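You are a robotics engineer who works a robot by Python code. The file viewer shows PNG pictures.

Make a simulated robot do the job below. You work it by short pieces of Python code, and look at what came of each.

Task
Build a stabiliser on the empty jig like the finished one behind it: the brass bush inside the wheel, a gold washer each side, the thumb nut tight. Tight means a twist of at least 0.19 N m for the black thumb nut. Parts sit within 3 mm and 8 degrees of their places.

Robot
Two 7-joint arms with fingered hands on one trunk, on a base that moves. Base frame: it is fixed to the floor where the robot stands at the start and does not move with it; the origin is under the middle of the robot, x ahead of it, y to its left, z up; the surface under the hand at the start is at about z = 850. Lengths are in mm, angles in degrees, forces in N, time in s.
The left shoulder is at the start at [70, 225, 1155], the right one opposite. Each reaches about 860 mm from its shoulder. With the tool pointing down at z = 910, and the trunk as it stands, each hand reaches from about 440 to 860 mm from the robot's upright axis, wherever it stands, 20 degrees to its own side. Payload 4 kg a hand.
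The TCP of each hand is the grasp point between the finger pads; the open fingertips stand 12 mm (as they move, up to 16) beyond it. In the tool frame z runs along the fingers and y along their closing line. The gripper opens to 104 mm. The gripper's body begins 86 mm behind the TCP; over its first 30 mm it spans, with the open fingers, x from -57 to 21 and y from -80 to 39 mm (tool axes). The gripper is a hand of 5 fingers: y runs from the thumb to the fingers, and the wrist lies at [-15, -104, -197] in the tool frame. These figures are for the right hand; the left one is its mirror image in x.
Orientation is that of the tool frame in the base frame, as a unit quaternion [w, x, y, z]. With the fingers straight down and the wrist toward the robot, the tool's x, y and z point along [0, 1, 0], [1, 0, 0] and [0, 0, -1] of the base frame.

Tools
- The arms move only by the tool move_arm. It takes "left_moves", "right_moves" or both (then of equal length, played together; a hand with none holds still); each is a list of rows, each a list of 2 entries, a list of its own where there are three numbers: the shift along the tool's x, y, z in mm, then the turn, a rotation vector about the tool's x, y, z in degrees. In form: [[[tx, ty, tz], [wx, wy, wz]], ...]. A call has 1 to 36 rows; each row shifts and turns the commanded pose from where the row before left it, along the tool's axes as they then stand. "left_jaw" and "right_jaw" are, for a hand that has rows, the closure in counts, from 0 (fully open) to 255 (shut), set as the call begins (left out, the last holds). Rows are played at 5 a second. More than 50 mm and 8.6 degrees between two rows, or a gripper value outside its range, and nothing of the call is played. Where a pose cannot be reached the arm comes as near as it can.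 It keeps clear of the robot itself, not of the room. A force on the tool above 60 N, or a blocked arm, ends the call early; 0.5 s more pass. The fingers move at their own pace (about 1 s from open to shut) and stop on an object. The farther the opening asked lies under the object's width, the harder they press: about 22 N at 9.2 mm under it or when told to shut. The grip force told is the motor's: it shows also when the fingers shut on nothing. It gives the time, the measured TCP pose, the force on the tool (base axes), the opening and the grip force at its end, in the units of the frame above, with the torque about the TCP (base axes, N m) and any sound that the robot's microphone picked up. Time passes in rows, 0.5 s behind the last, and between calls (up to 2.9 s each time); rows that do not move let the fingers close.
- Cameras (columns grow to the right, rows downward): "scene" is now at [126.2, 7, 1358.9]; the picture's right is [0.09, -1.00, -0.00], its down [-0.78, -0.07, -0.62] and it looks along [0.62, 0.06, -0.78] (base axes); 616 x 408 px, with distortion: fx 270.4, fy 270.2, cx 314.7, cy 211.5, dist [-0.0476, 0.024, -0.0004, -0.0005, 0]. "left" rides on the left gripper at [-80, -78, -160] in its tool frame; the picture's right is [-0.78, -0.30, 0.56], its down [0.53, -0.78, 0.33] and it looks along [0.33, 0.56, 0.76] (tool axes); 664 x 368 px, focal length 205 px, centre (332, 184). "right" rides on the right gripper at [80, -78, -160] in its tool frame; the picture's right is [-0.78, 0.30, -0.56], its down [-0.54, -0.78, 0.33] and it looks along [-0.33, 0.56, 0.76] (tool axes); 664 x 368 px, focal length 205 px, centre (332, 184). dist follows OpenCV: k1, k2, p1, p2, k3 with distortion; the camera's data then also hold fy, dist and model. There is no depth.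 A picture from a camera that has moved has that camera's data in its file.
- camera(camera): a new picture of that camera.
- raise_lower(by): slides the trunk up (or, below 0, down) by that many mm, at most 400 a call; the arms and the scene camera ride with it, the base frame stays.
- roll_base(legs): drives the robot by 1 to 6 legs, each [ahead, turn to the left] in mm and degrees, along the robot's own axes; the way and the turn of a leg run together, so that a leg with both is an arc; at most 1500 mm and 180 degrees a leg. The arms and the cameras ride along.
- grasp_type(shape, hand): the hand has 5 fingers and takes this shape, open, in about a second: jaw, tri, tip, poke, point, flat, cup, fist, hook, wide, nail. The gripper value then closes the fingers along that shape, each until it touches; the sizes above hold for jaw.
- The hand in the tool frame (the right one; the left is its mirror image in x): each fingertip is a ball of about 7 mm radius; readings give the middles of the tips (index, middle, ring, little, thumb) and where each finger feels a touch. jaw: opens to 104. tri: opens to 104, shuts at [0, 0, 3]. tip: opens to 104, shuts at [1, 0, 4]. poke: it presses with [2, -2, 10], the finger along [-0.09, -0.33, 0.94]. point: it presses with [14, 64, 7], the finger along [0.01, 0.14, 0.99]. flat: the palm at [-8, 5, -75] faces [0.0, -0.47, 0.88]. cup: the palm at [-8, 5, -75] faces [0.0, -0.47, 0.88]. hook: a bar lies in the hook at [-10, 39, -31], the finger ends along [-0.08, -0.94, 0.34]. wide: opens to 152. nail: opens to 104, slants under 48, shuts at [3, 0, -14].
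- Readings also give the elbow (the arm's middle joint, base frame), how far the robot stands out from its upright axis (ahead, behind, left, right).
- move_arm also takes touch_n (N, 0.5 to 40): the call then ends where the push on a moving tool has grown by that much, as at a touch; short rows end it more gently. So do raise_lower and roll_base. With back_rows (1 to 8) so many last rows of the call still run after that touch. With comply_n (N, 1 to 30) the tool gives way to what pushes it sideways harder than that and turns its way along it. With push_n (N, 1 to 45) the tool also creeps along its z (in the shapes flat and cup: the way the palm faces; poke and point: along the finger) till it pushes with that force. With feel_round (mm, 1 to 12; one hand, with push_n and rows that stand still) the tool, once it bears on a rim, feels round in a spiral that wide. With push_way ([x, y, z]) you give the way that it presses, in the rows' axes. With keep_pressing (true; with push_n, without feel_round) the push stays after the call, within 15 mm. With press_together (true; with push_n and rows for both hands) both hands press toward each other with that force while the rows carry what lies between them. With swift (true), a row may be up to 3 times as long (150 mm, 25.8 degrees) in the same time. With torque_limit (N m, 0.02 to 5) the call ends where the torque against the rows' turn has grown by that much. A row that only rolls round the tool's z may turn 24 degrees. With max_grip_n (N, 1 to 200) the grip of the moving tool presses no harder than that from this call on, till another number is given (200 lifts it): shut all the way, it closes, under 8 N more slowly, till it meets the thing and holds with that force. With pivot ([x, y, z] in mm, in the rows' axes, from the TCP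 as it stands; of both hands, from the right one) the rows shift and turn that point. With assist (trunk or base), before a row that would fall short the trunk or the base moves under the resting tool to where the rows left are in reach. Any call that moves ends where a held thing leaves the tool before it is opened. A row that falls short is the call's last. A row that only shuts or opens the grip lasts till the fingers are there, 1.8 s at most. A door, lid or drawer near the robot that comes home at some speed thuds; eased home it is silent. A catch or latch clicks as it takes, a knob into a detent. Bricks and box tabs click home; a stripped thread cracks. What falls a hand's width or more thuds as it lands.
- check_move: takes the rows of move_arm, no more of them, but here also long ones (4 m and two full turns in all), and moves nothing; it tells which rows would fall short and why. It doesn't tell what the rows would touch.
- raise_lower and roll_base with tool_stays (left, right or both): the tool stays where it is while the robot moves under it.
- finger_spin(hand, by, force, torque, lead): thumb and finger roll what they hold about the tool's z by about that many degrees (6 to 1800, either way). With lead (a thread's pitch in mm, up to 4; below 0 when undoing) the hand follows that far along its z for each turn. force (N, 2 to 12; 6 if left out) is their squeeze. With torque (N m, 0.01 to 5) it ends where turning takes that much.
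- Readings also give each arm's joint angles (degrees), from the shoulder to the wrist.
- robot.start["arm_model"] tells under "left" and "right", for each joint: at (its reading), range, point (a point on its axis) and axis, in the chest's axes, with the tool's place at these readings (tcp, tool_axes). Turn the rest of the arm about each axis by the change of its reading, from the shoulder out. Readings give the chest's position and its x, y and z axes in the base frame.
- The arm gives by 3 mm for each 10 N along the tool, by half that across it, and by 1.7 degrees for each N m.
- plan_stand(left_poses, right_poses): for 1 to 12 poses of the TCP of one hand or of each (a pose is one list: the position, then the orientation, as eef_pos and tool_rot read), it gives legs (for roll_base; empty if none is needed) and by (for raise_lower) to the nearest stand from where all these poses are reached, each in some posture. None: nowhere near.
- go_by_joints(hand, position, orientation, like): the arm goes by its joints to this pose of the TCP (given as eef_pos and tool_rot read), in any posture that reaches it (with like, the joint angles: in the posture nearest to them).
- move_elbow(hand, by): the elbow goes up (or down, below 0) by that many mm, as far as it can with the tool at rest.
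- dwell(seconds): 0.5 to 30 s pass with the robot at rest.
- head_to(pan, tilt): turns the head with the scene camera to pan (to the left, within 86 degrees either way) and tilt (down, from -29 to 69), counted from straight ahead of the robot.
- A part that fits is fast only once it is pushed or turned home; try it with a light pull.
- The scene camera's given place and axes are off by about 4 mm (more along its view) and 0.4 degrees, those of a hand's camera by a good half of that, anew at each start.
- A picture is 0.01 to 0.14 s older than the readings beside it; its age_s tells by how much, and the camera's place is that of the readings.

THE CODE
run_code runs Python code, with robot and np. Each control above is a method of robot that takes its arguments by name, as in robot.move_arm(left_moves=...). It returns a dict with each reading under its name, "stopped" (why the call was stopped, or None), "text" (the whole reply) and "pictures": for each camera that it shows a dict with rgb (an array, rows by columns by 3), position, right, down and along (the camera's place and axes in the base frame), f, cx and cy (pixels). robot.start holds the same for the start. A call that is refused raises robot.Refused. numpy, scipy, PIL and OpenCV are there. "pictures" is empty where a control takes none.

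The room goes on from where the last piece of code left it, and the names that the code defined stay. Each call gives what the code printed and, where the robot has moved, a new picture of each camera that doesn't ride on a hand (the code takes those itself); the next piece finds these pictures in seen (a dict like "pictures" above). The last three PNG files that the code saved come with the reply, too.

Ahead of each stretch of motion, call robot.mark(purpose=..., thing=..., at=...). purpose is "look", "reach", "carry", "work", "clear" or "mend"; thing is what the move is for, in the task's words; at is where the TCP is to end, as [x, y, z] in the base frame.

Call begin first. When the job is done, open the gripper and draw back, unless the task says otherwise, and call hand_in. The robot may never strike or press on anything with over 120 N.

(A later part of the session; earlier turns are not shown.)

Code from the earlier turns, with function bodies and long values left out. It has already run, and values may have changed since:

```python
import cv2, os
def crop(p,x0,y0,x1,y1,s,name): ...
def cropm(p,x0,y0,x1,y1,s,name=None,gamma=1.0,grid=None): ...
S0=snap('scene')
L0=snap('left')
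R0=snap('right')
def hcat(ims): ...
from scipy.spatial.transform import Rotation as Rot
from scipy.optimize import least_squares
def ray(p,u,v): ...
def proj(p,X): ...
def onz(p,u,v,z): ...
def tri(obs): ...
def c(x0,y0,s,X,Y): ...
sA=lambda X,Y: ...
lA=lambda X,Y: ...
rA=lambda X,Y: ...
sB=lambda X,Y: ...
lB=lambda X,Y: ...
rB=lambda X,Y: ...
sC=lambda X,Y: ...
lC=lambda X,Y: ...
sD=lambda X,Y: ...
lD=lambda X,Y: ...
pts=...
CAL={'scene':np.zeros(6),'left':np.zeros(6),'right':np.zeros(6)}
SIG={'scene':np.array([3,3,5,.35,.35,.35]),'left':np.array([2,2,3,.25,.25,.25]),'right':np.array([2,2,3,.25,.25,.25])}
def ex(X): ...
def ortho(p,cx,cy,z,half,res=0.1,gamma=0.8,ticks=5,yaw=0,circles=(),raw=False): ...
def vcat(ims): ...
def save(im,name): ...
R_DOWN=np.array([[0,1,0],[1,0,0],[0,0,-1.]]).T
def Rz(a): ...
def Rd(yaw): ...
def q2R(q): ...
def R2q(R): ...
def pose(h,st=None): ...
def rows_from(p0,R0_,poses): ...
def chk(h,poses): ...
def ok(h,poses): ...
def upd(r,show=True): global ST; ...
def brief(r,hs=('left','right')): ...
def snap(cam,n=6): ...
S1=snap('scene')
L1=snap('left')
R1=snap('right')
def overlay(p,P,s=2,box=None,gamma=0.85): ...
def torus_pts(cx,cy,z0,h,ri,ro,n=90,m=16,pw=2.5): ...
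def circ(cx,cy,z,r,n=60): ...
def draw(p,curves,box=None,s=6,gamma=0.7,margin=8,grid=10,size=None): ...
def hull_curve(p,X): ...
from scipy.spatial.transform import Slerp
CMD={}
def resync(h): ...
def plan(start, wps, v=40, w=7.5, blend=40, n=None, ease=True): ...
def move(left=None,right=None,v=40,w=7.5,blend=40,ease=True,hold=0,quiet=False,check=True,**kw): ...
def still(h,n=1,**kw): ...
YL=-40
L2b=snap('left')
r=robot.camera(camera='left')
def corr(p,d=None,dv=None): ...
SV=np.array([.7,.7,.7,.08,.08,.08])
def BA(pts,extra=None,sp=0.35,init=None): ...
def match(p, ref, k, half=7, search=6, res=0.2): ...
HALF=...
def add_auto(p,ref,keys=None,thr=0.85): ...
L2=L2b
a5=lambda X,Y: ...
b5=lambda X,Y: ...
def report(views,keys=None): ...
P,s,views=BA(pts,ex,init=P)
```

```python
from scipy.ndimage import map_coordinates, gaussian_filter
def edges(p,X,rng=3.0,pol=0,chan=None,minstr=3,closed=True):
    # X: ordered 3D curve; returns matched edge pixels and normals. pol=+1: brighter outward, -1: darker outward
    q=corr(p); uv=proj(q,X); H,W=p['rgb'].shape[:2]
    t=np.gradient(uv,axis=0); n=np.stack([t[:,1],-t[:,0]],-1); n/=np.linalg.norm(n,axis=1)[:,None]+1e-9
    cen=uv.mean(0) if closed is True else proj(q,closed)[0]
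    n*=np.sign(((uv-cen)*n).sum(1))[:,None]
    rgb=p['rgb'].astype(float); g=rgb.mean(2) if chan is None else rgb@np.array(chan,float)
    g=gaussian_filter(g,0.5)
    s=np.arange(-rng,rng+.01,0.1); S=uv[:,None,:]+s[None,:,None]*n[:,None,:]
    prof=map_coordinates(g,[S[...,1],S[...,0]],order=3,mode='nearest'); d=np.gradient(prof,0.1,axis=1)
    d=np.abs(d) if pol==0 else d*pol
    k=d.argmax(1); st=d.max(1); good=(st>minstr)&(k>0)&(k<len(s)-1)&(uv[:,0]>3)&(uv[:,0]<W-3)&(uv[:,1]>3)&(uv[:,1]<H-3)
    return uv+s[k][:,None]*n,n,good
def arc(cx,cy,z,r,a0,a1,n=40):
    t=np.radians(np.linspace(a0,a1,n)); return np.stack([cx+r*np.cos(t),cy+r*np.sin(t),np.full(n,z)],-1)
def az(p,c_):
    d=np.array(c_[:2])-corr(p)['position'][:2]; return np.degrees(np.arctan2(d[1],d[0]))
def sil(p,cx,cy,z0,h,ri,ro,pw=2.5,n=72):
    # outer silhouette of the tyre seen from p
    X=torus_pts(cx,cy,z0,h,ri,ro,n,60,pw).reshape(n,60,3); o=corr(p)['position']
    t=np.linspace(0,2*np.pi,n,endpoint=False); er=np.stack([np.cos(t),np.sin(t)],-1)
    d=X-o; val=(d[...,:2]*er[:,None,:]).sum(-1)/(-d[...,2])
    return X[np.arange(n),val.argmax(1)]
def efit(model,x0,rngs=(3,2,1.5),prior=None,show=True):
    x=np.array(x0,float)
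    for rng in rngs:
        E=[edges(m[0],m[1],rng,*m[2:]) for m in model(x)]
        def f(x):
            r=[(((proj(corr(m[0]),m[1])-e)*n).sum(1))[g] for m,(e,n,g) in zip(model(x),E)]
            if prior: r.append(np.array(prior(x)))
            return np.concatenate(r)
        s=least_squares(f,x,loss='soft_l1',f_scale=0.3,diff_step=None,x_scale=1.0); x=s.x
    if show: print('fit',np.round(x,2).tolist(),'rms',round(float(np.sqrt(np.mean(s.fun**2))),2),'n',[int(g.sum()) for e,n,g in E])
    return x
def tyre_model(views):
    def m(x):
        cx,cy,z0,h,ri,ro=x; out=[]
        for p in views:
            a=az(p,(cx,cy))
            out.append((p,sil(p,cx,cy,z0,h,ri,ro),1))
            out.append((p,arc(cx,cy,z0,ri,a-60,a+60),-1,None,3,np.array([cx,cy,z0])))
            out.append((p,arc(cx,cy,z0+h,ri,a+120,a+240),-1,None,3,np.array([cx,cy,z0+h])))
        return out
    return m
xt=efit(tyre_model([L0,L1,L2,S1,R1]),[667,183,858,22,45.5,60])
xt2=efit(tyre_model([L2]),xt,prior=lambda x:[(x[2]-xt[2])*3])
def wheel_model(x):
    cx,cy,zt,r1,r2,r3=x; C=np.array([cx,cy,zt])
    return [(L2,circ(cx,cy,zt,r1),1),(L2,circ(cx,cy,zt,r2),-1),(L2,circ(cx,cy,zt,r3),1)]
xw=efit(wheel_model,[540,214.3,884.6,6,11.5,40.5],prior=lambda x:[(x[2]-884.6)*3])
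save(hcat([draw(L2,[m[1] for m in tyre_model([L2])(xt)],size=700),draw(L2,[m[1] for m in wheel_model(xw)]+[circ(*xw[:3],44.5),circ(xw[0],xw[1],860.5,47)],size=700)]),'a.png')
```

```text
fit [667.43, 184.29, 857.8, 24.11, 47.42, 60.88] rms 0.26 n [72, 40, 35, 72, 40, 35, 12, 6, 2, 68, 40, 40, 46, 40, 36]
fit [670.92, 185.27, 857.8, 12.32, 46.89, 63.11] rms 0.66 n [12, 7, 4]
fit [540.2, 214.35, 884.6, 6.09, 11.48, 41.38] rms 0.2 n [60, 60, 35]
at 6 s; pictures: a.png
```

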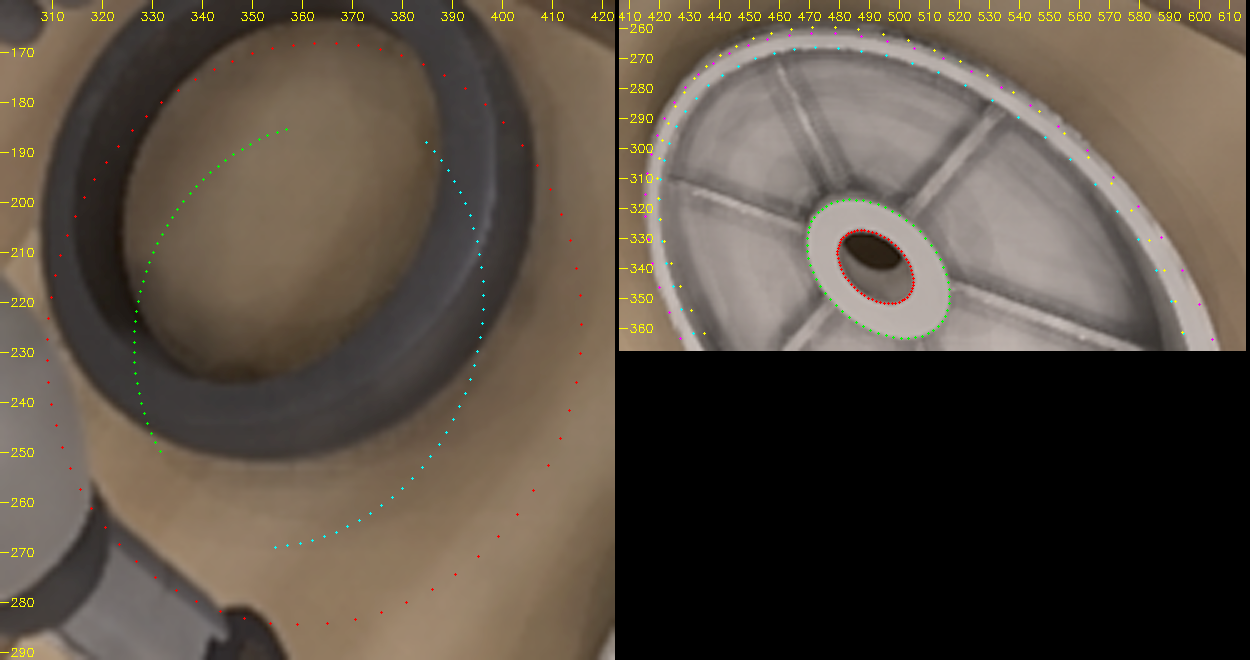

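```python
S2=snap('scene'); R2=snap('right')
save(hcat([cropm(S1,225,110,330,205,6,None,0.8,10),cropm(S2,225,110,330,205,6,None,0.8,10)]),'a.png')
save(hcat([cropm(R1,0,0,200,130,3.4,None,0.8,20),cropm(R2,0,0,200,130,3.4,None,0.8,20)]),'b.png')
d=np.abs(S1['rgb'].astype(int)-S2['rgb']).max(2); save(cv2.resize(np.clip(d*4,0,255).astype(np.uint8),None,fx=2,fy=2),'c.png')
print(onz(corr(L2),357,199,870))
```

```text
[677.2 160.9 870. ]
at 6 s; pictures: a.png, b.png, c.png
```

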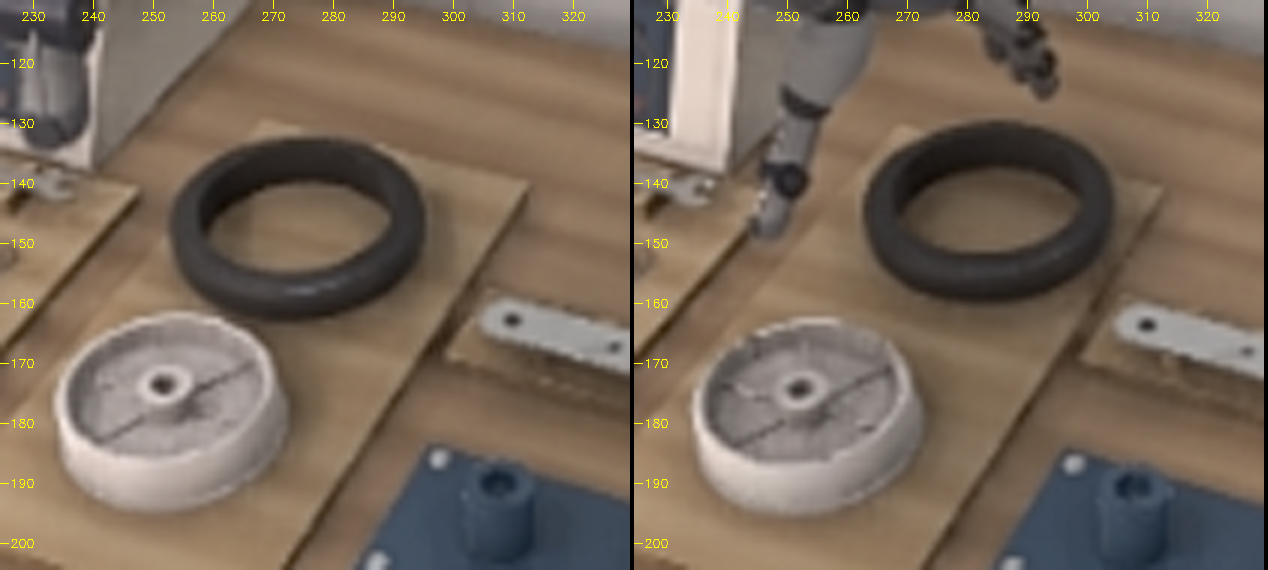

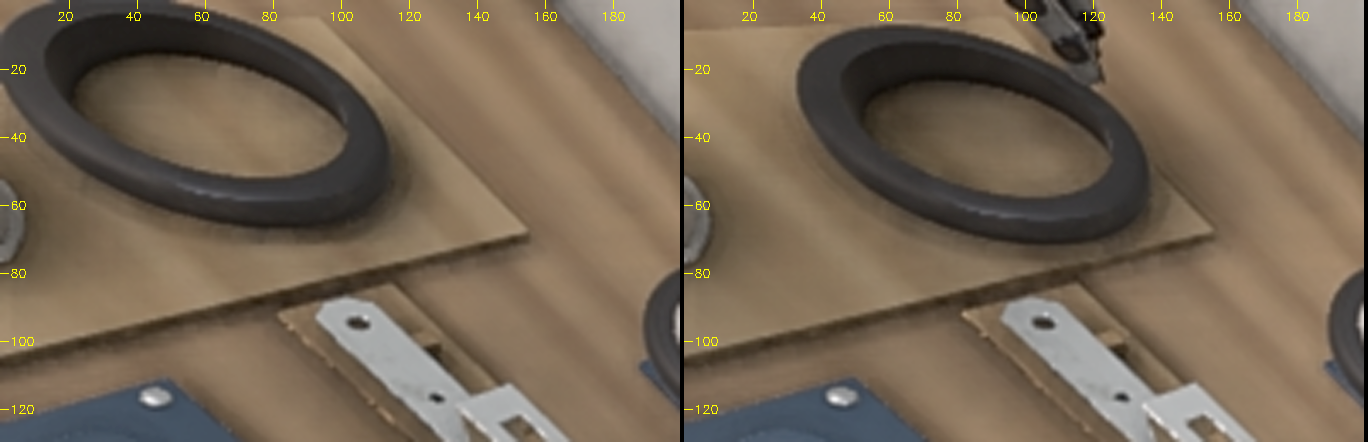

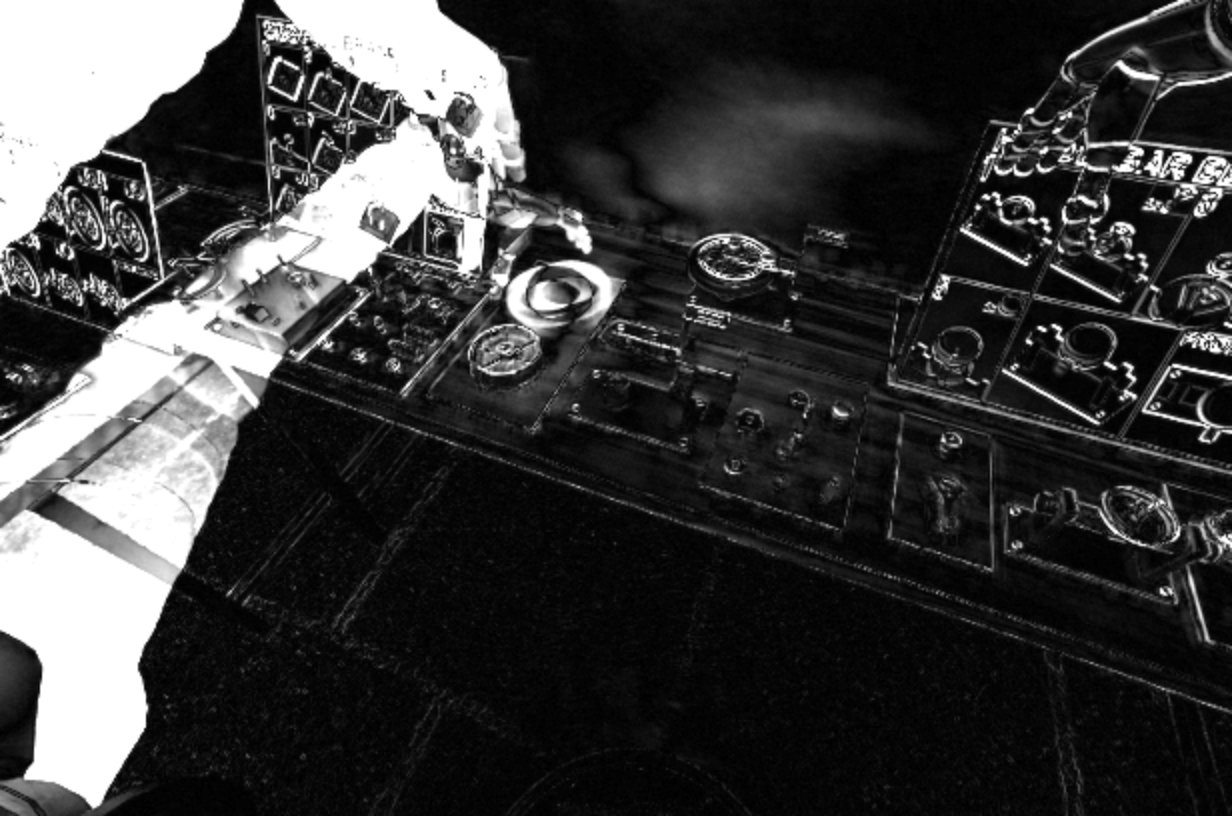

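```python
xt=efit(tyre_model([L2,S2,R2]),[679,160,857.8,24,47,60.8],rngs=(4,3,2,1.5))
xt2=efit(tyre_model([L2]),xt,prior=lambda x:[(x[2]-857.7)*5])
save(hcat([draw(L2,[m[1] for m in tyre_model([L2])(xt2)],size=700),draw(R2,[m[1] for m in tyre_model([R2])(xt2)],size=700)]),'a.png')
def mt(x):
    return [(p,sil(p,x[0],x[1],x[2],xt2[3],xt2[4],xt2[5])[[i for i in range(72)]],1) for p in (L0,L1,R0,R1,S1)]
xm=efit(mt,[712,-67,895])
def mw(x):
    return [(p,circ(x[0],x[1],x[2],x[3]),-1) for p in (L0,L1,R0,R1,S1)]
xmw=efit(mw,[712,-67,919,45],rngs=(1.5,1))
```

```text
fit [684.42, 160.67, 859.51, 24.06, 46.86, 60.54] rms 0.4 n [72, 40, 24, 72, 40, 39, 70, 39, 37]
fit [685.71, 160.29, 857.7, 23.92, 46.95, 60.95] rms 0.26 n [72, 40, 26]
fit [713.95, -67.58, 894.58] rms 0.28 n [65, 67, 66, 70, 66]
fit [713.54, -67.67, 916.99, 45.59] rms 0.25 n [54, 56, 54, 55, 55]
at 6 s; pictures: a.png
```

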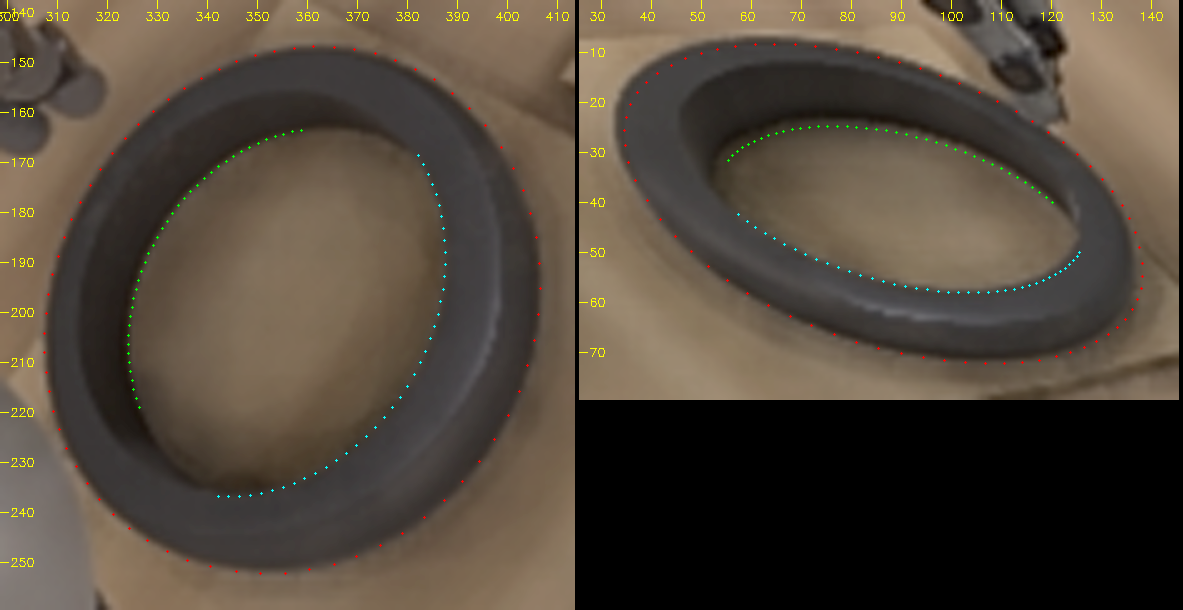

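```python
TY=xt2.copy()
g=np.array([TY[0],TY[1],867.5])-Rd(YL)@np.array([4,0,0])
robot.mark(purpose='reach',thing='tyre',at=g.tolist())
move(left=[(g+[0,0,30],Rd(YL)),(g,Rd(YL))],v=18,blend=12)
L3=snap('left')
x3=efit(lambda x:tyre_model([L3])([x[0],x[1],*TY[2:]]),TY[:2])
def in_tool(p,X):
    # a point seen in picture p, in the tool frame of that picture (free of pose noise)
    q=corr(p,dv=np.zeros(6)); q2=corr(p)
    Mq=np.array([q2['right'],q2['down'],q2['along']]); Xc=Mq@(np.array(X)-q2['position'])
    m=corr(MOUNT[p['cam']]); return m['position']+np.array([m['right'],m['down'],m['along']]).T@Xc
MOUNT={}
for h,v,sg in (('left',L0,-1),('right',R0,1)):
    MOUNT[h]={'cam':h,'position':np.array([80.*sg,-78,-160]),'right':R_DOWN.T@v['right'],'down':R_DOWN.T@v['down'],'along':R_DOWN.T@v['along'],'f':205.3,'cx':332.,'cy':184.}
np.set_printoptions(precision=4); print(MOUNT); np.set_printoptions(precision=1)
print('tyre in tool',in_tool(L3,[x3[0],x3[1],869.7]))
save(draw(L3,[m[1] for m in tyre_model([L3])([*x3,*TY[2:]])],box=(240,110,480,368),s=4),'a.png')
```

```text
stopped: None
t: 7.1 | left joints allow a turn about the tool's z of: [10.0, -100.0]
left pos [682.2 157.2 869.1] rot [  0.1  -0.1 -40.2] F [-0.4, 0.0, 0.7] T [-0.02, -0.04, -0.03] w 140.0 gf 0.0 wide
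   tips [[-6.9, 75.8, -9.0], [10.8, 77.9, -8.9], [27.5, 77.9, -12.1], [44.0, 73.3, -33.8], [-0.5, -78.1, -9.3]] q [73.1, 17.4, -62.9, 38.0, 79.8, -56.5, -28.6]
   meas-cmd [-0.9 -0.   1.6]
fit [683.94, 160.23] rms 0.43 n [50, 23, 29]
{'left': {'cam': 'left', 'position': array([ -80.,  -78., -160.]), 'right': array([-0.7772, -0.2946,  0.556 ]), 'down': array([ 0.533 , -0.7778,  0.333 ]), 'along': array([0.3344, 0.5552, 0.7615]), 'f': 205.3, 'cx': 332.0, 'cy': 184.0}, 'right': {'cam': 'right', 'position': array([  80.,  -78., -160.]), 'right': array([-0.7753,  0.2964, -0.5578]), 'down': array([-0.5356, -0.7764,  0.332 ]), 'along': array([-0.3347,  0.5561,  0.7607]), 'f': 205.3, 'cx': 332.0, 'cy': 184.0}}
tyre in tool [ 4.2 -0.  -1.9]
at 7 s; pictures: scene, a.png
```

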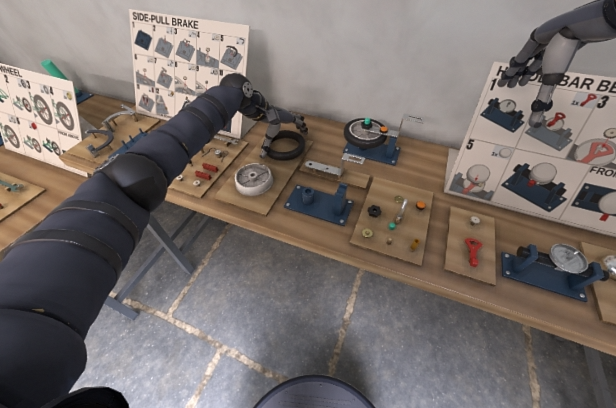

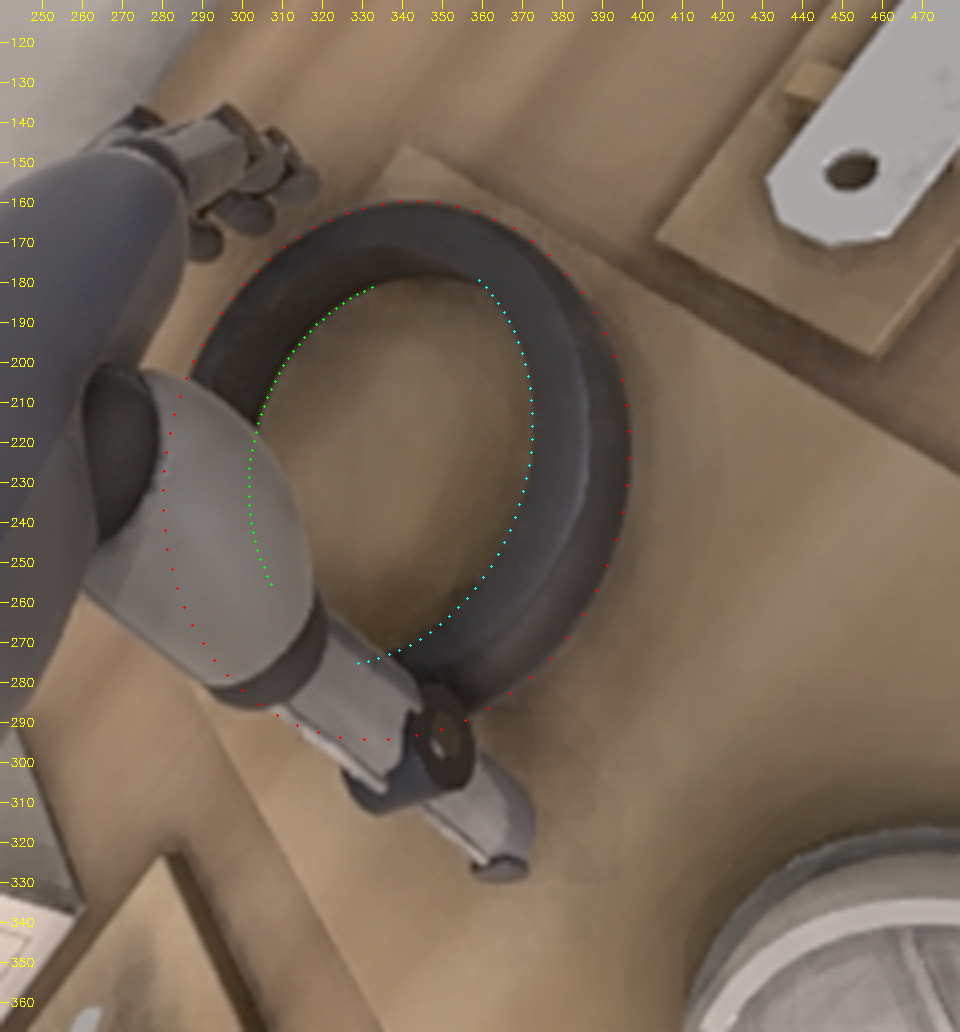

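```python
still('left',2,left_jaw=76)
L4=snap('left')
x4=efit(lambda x:tyre_model([L4])([x[0],x[1],*TY[2:]]),x3)
print('tyre in tool',in_tool(L4,[x4[0],x4[1],869.7]))
save(draw(L4,[m[1] for m in tyre_model([L4])([*x4,*TY[2:]])],box=(240,110,480,368),s=4),'a.png')
```

```text
stopped: None
t: 8.6 | left joints allow a turn about the tool's z of: [10.0, -100.0]
left pos [682.1 158.4 870.9] rot [  0.   -0.2 -40.2] F [0.0, 1.3, 4.9] T [-0.01, 0.06, -0.12] w 111.3 gf 14.5 wide
   tips [[-6.7, 66.5, -0.7], [10.7, 63.5, 1.7], [28.6, 58.5, 0.3], [43.2, 53.7, -16.8], [-0.8, -68.1, -2.3]] q [73.3, 17.5, -62.8, 37.9, 80.0, -56.7, -28.9]
    left_mean force: [0.35, 0.12, 2.17]
    left_touch: [[-7.3, 58.9, -8.9], [9.5, 59.3, 2.0], [25.9, 55.0, -1.5], -, [-2.1, -61.9, -9.0]]
fit [682.59, 161.13] rms 0.5 n [50, 21, 23]
tyre in tool [ 2.6 -1.5  0.4]
at 9 s; pictures: scene, a.png
```

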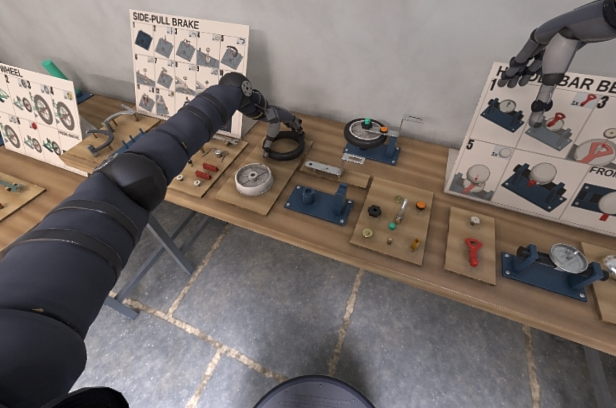

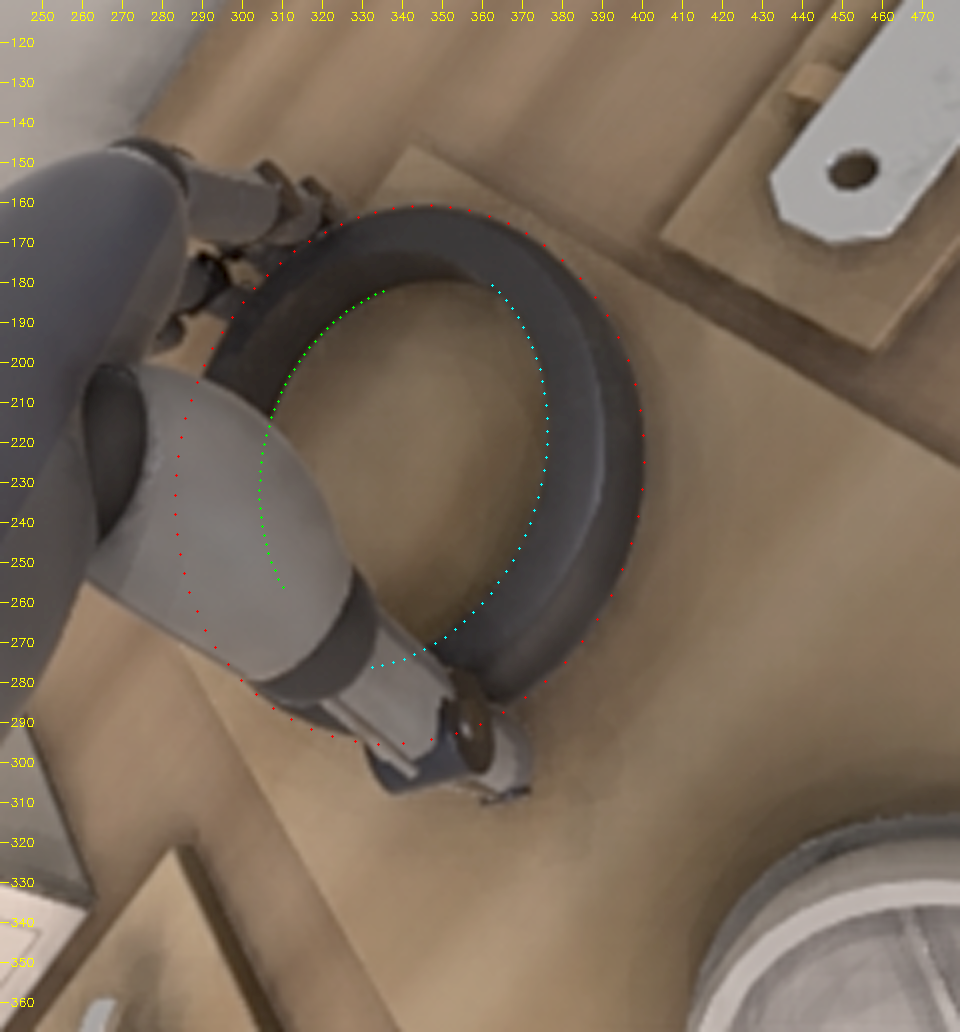

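```python
WH=np.array([540.2,214.35,884.6])
g2=np.array([WH[0],WH[1],906.])-Rd(YL)@np.array([2.6,-1.5,0])
robot.mark(purpose='carry',thing='tyre onto the wheel',at=[g2[0],g2[1],872])
p0=CMD['left'][0]
move(left=[(p0+[0,0,48],Rd(YL)),(g2+[0,0,10],Rd(YL)),(g2,Rd(YL))],v=25,blend=14)
L5=snap('left'); S5=snap('scene'); R5=snap('right')
save(draw(L5,[circ(*WH,45.5),circ(*WH,6),circ(*WH,11.5)],box=(240,110,480,368),s=4),'a.png')
save(cropm(S5,200,110,330,215,8,None,0.8,10),'b.png')
```

```text
stopped: None
t: 11.5 | left joints allow a turn about the tool's z of: [110.0, -190.0]
left pos [538.2 212.4 906.7] rot [  0.1  -0.1 -40. ] F [-0.8, -0.3, -1.6] T [-0.02, 0.0, 0.03] w 112.2 gf 14.1 wide
   tips [[-6.5, 65.5, 0.1], [10.9, 63.1, 2.6], [28.6, 58.5, 0.3], [43.2, 53.7, -16.8], [0.6, -67.9, -3.0]] q [67.1, 50.0, -65.8, 92.1, 76.9, -59.5, -2.3]
    left_touch: [[-5.7, 57.8, -6.7], [9.3, 59.3, 2.4], [25.7, 53.7, -1.1], -, [-1.1, -62.0, -10.0]]
   meas-cmd [-1.5  1.   0.7]
at 11 s; pictures: scene, a.png, b.png
```

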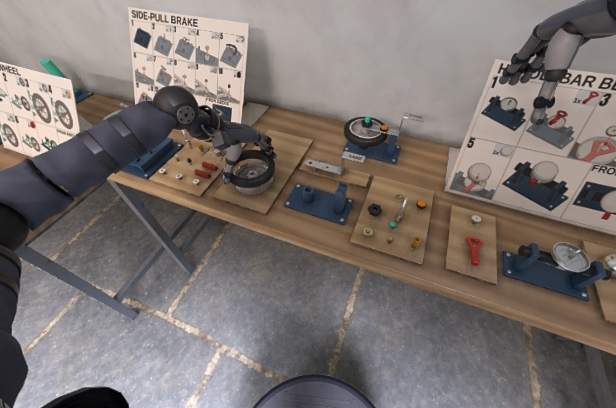

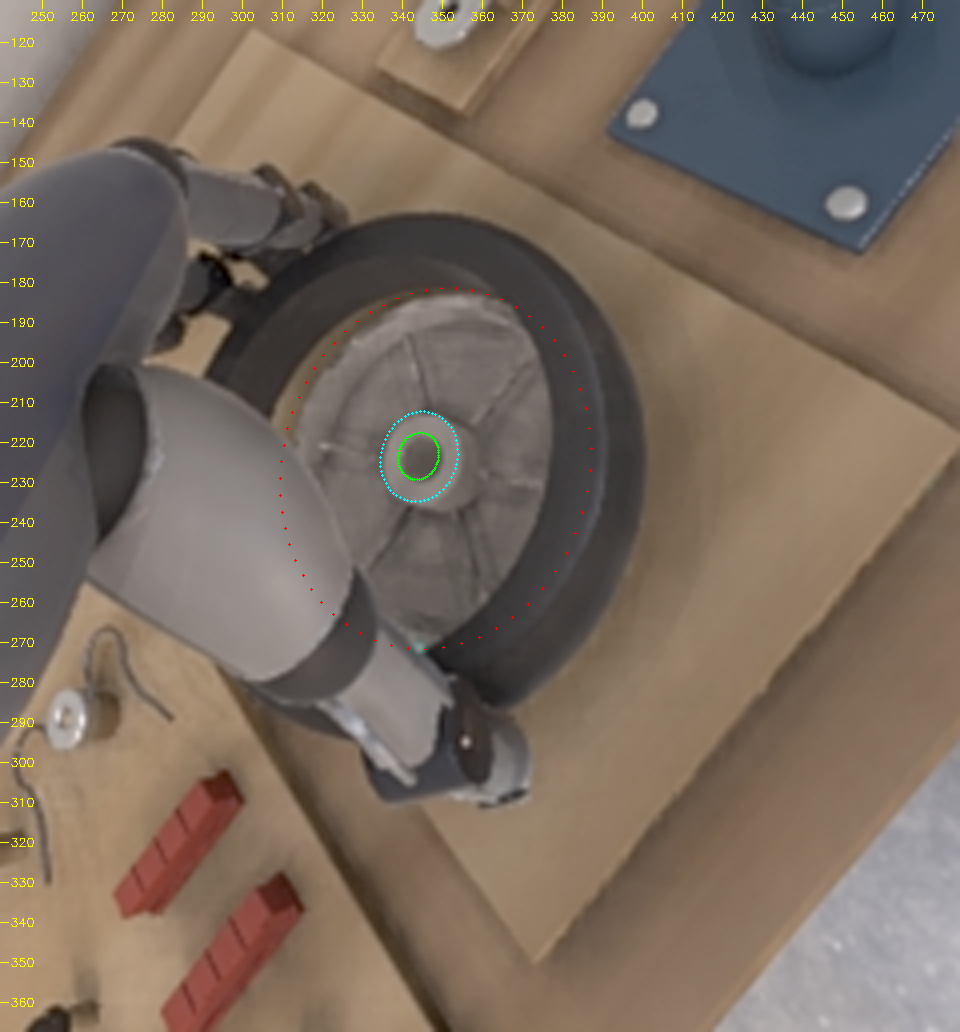

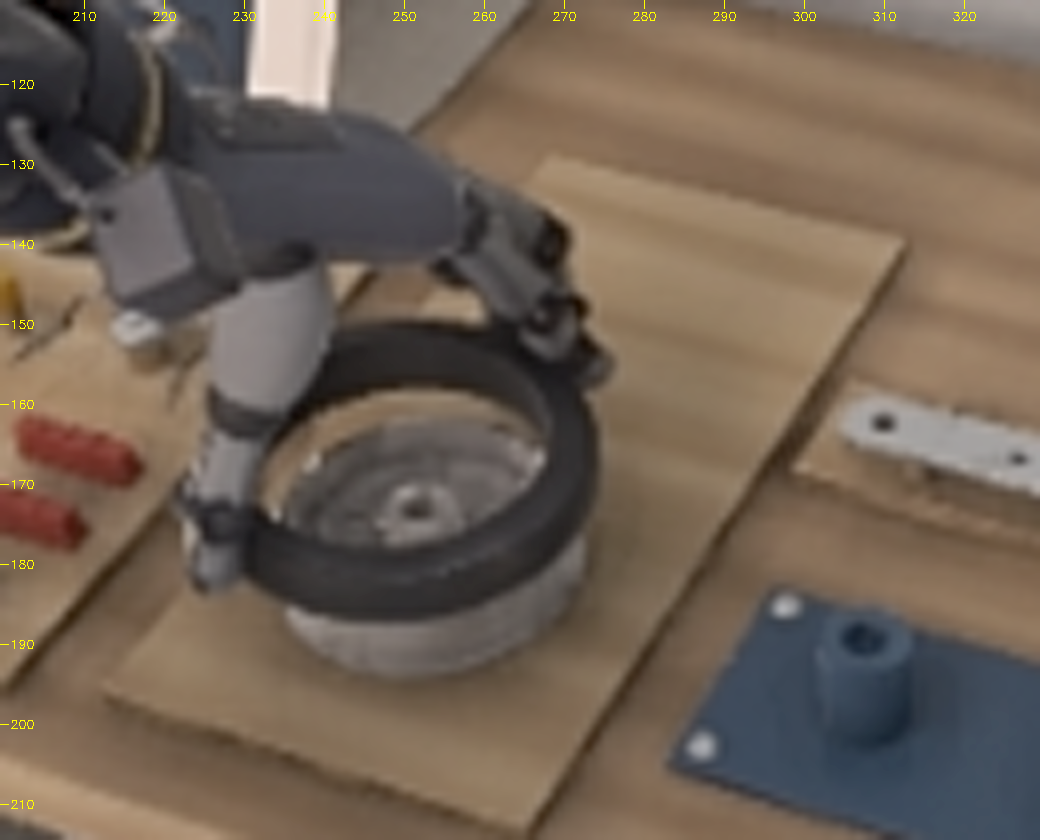

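```python
def tilt(X,C,a,b):
    return (X-C)@Rot.from_rotvec(np.radians([a,b,0])).as_matrix().T+C
def tyre5(views,mask=None):
    def m(x):
        cx,cy,zc,a,b=x; C=np.array([cx,cy,zc]); h,ri,ro=TY[3:]; out=[]
        Rt=Rot.from_rotvec(np.radians([a,b,0])).as_matrix()
        for p in views:
            q=dict(corr(p)); q['position']=(q['position']-C)@Rt+C
            X=torus_pts(cx,cy,zc-h/2,h,ri,ro,72,60).reshape(72,60,3); t=np.linspace(0,2*np.pi,72,endpoint=False); er=np.stack([np.cos(t),np.sin(t)],-1)
            d=X-q['position']; s_=X[np.arange(72),((d[...,:2]*er[:,None,:]).sum(-1)/(-d[...,2])).argmax(1)]
            a0=az(p,C)
            lo,hi=(mask or {}).get(p['cam'],(0,355))
            idx=np.arange(int(lo//5),int(hi//5)+1)%72
            out.append((p,tilt(s_[idx],C,a,b),1,None,3,C))
            out.append((p,tilt(arc(cx,cy,zc-h/2,ri,a0-45,a0+60),C,a,b),-1,None,3,C+[0,0,-h/2]))
            out.append((p,tilt(arc(cx,cy,zc+h/2,ri,a0+150,a0+250),C,a,b),-1,None,3,C+[0,0,h/2]))
        return out
    return m
MK={'left':(-190,25),'scene':(-90,-60)}
x5=efit(tyre5([L5],MK),[540,214,905,0,0])
x5b=efit(tyre5([L4],MK),[682.6,161,869.7,0,0])
print('in tool now',in_tool(L5,x5[:3]),' at pick',in_tool(L4,x5b[:3]))
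def hubm(p): return lambda x:[(p,circ(x[0],x[1],884.6,6.09),1),(p,arc(x[0],x[1],884.6,11.48,-60,130),-1,None,2,np.array([x[0],x[1],884.6]))]
xh=efit(hubm(L5),WH[:2],rngs=(2,1.5))
xr=efit(lambda x:[(L5,arc(xh[0],xh[1],x[0],x[1],-40,70),-1,None,2,np.array([*xh,883])),(L2,circ(*WH[:2],x[0],x[1]),-1),(L2,circ(*WH[:2],x[0],x[2]),1)],[882,45.5,41.5],rngs=(2,1.5))
print('hub in tool',in_tool(L5,[*xh,884.6]))
save(draw(L5,[m[1] for m in tyre5([L5],MK)(x5)]+[m[1] for m in hubm(L5)(xh)]+[circ(*xh,xr[0],xr[1])],box=(280,150,420,300),s=7),'a.png')
```

```text
fit [538.58, 216.45, 902.83, 1.7, -0.83] rms 0.25 n [37, 19, 39]
fit [682.86, 161.16, 868.88, -0.19, -0.05] rms 0.26 n [36, 19, 24]
in tool now [ 3.5 -1.4  2.5]  at pick [ 2.8 -1.3  1.2]
fit [538.8, 214.69] rms 0.25 n [60, 40]
fit [881.78, 45.69, 41.74] rms 0.5 n [16, 29, 35]
hub in tool [ 2.2 -0.2 20.7]
at 11 s; pictures: a.png
```

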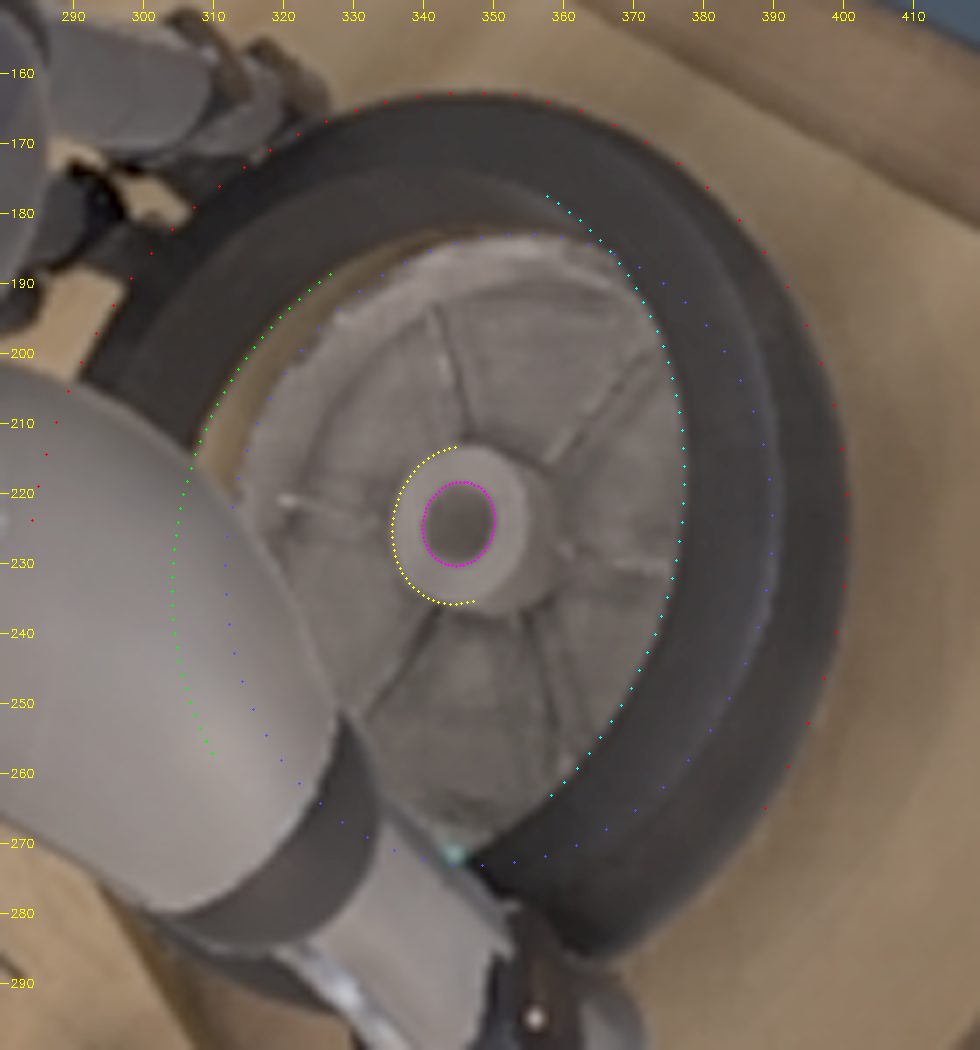

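```python
Rc=Rot.from_rotvec(np.radians([-1.5,0.7,0])).as_matrix()@Rd(YL)
p0=CMD['left'][0]+[0.2,-1.75,0]
robot.mark(purpose='work',thing='press the tyre onto the wheel',at=(p0+[0,0,-31]).tolist())
move(left=[(p0+[0,0,-5],Rc),(p0+[0,0,-32],Rc)],v=4,blend=1,ease=False,touch_n=6)
L6=snap('left')
x6=efit(tyre5([L6],MK),[xh[0],xh[1],pose('left')[0][2]-3.5,0,0],rngs=(4,2,1.5))
xh6=efit(hubm(L6),xh,rngs=(3,1.5))
save(draw(L6,[m[1] for m in tyre5([L6],MK)(x6)]+[m[1] for m in hubm(L6)(xh6)],box=(280,150,420,300),s=7),'a.png')
```

```text
stopped: None
t: 13.8 | left joints allow a turn about the tool's z of: [100.0, -190.0]
left pos [540.  209.2 875.1] rot [ -1.6   0.2 -40.1] F [-0.1, 0.7, 0.9] T [0.01, -0.02, -0.04] w 112.9 gf 12.9 wide
   tips [[-6.5, 65.5, 0.1], [10.7, 63.2, 2.2], [26.4, 58.9, 1.1], [43.2, 53.7, -16.8], [-0.7, -66.9, -2.1]] q [63.9, 48.8, -66.0, 89.4, 77.3, -56.3, -4.4]
    left_touch: [[-6.5, 58.5, -7.9], [8.6, 58.0, 1.2], [25.8, 55.4, -0.8], -, [-2.1, -61.5, -9.5]]
   meas-cmd [ 0.1 -0.4  1.1]
fit [538.46, 213.64, 876.84, -1.91, 2.54] rms 0.58 n [37, 15, 32]
fit [539.9, 212.6] rms 0.21 n [60, 38]
at 14 s; pictures: scene, a.png
```

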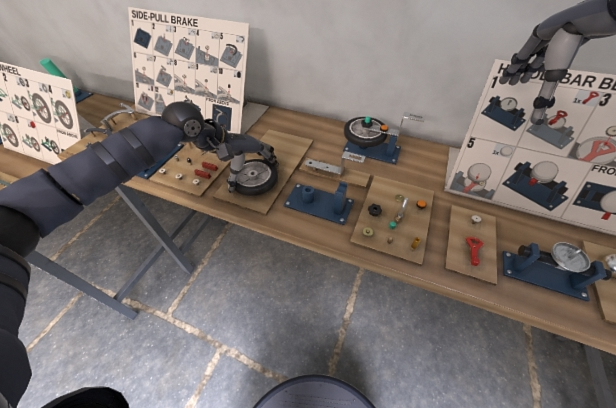

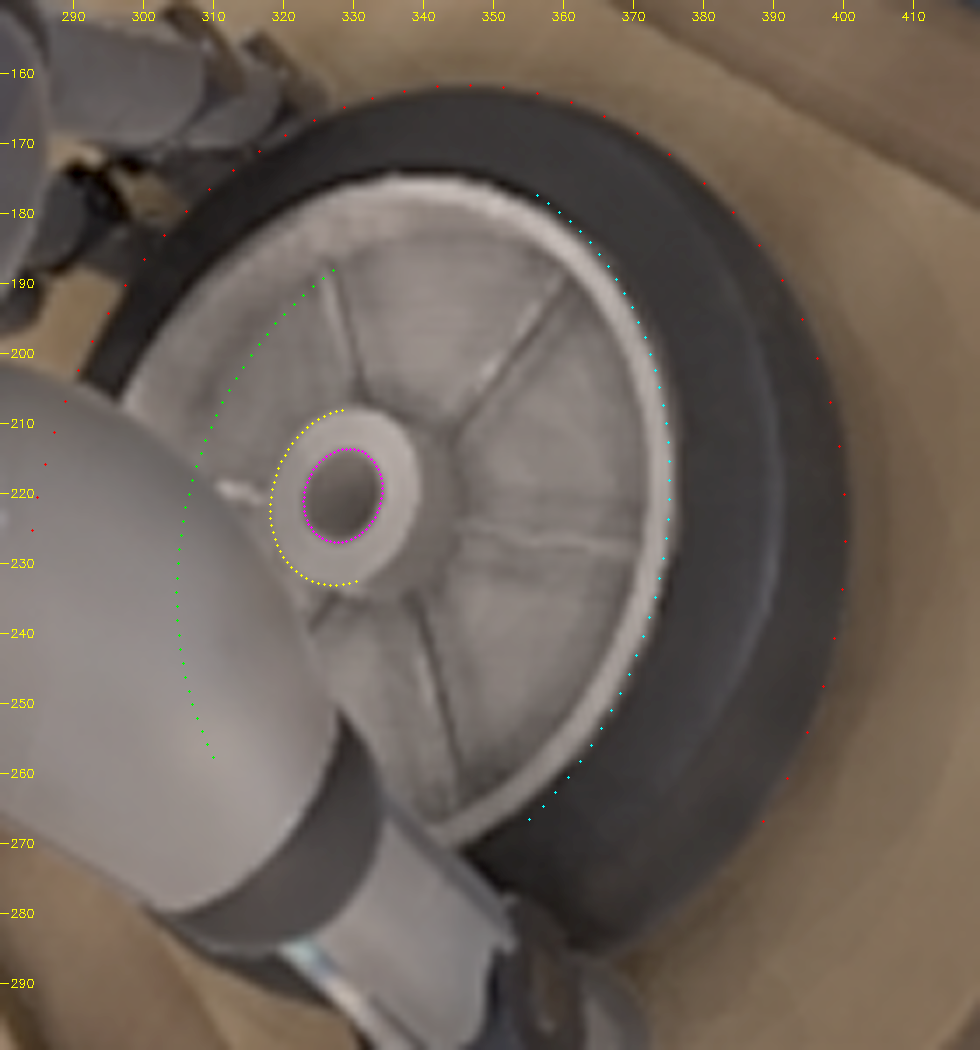

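```python
r=still('left',6,push_n=22)
L7=snap('left')
def rimm(p):
    return lambda x:[(p,tilt(arc(x[0],x[1],x[2],45.6,-190,60),np.array(x[:3]),x[3],x[4]),-1,None,3,np.array(x[:3]))]
xh7=efit(hubm(L7),xh6,rngs=(3,1.5))
xr7=efit(rimm(L7),[*xh7,882,0,0],prior=lambda x:[(x[0]-xh7[0])*5,(x[1]-xh7[1])*5])
x7=efit(lambda x:tyre5([L7],MK)([xh7[0],xh7[1],x[0],0,0])[:1],[872])
save(draw(L7,[m[1] for m in tyre5([L7],MK)([*xh7,x7[0],0,0])[:1]]+[m[1] for m in hubm(L7)(xh7)+rimm(L7)(xr7)],box=(280,150,420,300),s=7),'a.png')
```

```text
stopped: None
t: 15.5 | left joints allow a turn about the tool's z of: [100.0, -190.0] | heard: snap
left pos [540.7 208.9 873.5] rot [ -1.7  -0.7 -40. ] F [-2.4, 4.5, 21.6] T [-0.09, 0.05, -0.06] w 111.3 gf 12.5 wide
   tips [[-6.0, 66.0, -0.4], [11.7, 62.5, 2.0], [28.2, 58.1, 1.5], [43.2, 53.7, -16.8], [-0.8, -67.4, -2.9]] q [63.1, 48.8, -65.6, 89.2, 77.0, -55.0, -4.8]
    left_mean force: [-1.39, 2.86, 15.75]
    left_touch: [[-6.1, 58.2, -7.2], [10.1, 58.2, 1.3], [26.4, 54.2, -1.1], -, [-0.8, -62.4, -10.3]]
fit [538.78, 213.83] rms 0.24 n [60, 34]
fit [538.81, 214.81, 884.55, 1.29, 2.24] rms 0.88 n [31]
fit [872.74] rms 0.52 n [38]
at 15 s; pictures: scene, a.png
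```

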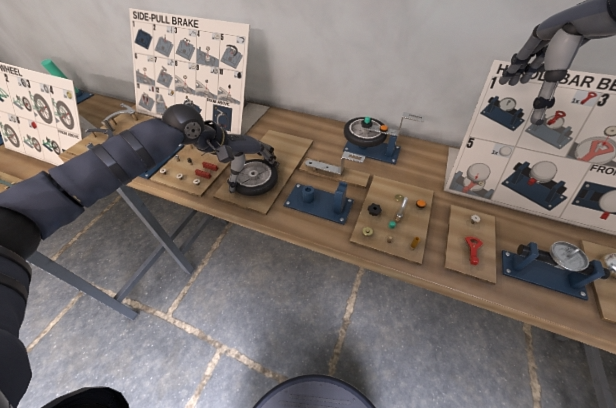

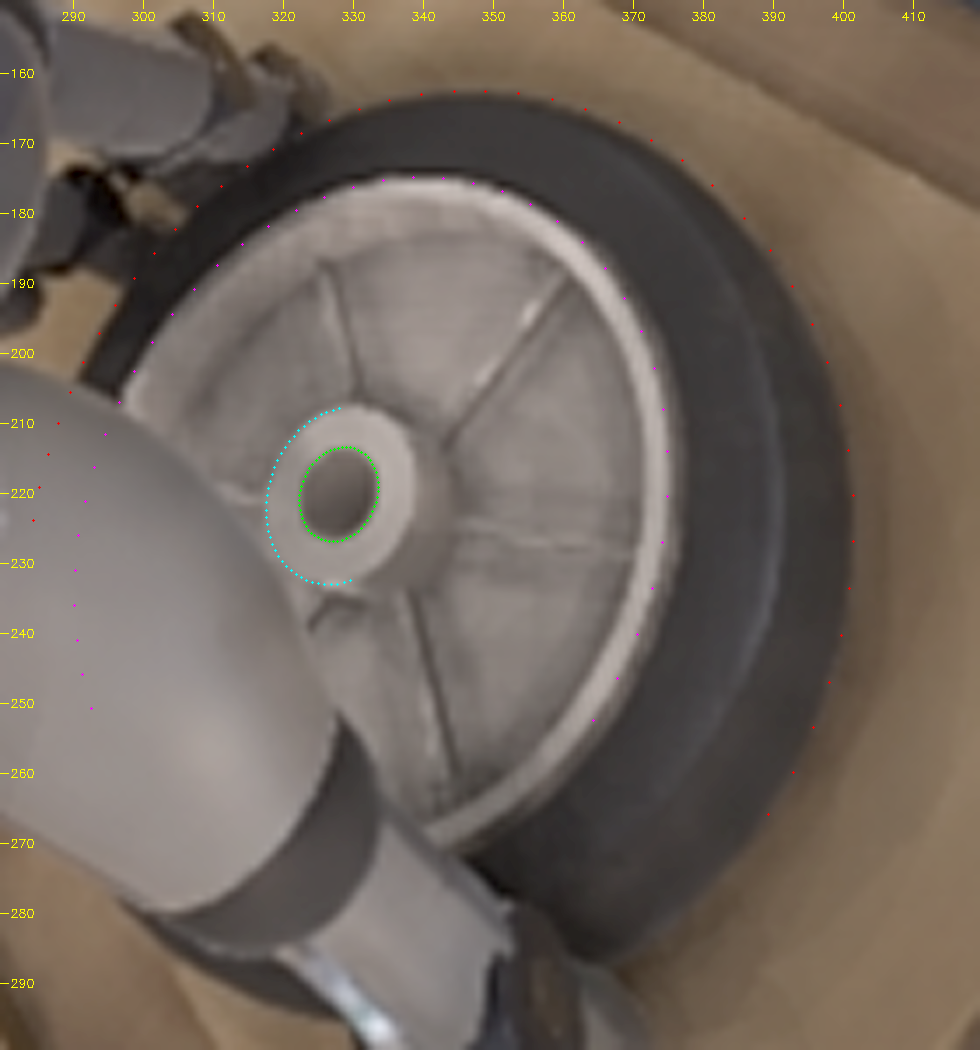

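```python
r=upd(robot.move_arm(left_moves=[[[0,0,-3],[0,0,0]],[[0,0,-3],[0,0,0]]])); brief(r,['left']); resync('left')
robot.mark(purpose='reach',thing='bolt',at=[459.4,-148.3,900])
r=upd(robot.grasp_type(shape='tri',hand='right')); brief(r,['right'])
YB=25
move(right=[((462,-165,1030),Rd(YB)),((459.4,-148.3,950),Rd(YB))],right_jaw=175)
R6=snap('right'); L8=snap('left')
save(overlay(R6,P,2),'a.png'); save(overlay(L8,P,2),'b.png')
im=ortho(L2,*WH[:2],857.7,15,0.05,gamma=0.45,circles=(6.09,)); save(im,'c.png')
```

```text
t: 16.4 | left joints allow a turn about the tool's z of: [100.0, -190.0]
left pos [541.  208.8 873.5] rot [ -1.5  -0.8 -39.9] F [0.8, 3.0, 12.4] T [0.06, 0.07, -0.01] w 112.4 gf 14.7 wide
   tips [[-5.8, 66.7, -0.2], [12.2, 63.4, 2.0], [27.8, 59.6, -1.1], [43.2, 53.7, -16.8], [-0.2, -66.0, -2.1]] q [63.0, 48.9, -65.4, 89.6, 76.6, -55.3, -4.3]
    left_touch: [[-5.7, 58.9, -8.1], [10.4, 58.6, 2.1], [26.2, 55.0, -2.2], -, [-1.1, -60.9, -10.2]]
t: 17.3
right pos [ 482.7 -271.2 1145.7] rot [0.  0.  0.1] F [0.8, -0.9, -0.3] T [0.01, -0.02, -0.01] w 102.2 gf 0.0 tri
   tips [[7.9, 58.3, 3.1], [-8.1, 58.7, 4.0], [-24.9, -7.4, -51.7], [-36.9, -8.8, -54.7], [0.0, -59.1, 1.6]] q [83.6, 49.8, -45.0, 103.6, -114.2, 104.1, -140.1]
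stopped: None
t: 20.3 | right joints allow a turn about the tool's z of: [330.0, -20.0]
right pos [ 457.9 -148.9  951.7] rot [ 0.  -0.3 25.1] F [0.9, -0.8, -0.6] T [-0.01, -0.04, 0.03] w 32.9 gf 0.0 tri
   tips [[8.8, 22.7, 4.6], [-8.3, 22.6, 4.5], [-25.2, -7.8, -55.3], [-36.0, -7.6, -62.4], [-0.9, -24.5, 2.3]] q [63.8, 48.4, -58.1, 117.1, -122.6, 77.6, -143.8]
   meas-cmd [-1.5 -0.6  1.7]
at 20 s; pictures: scene, a.png, b.png, c.png
```

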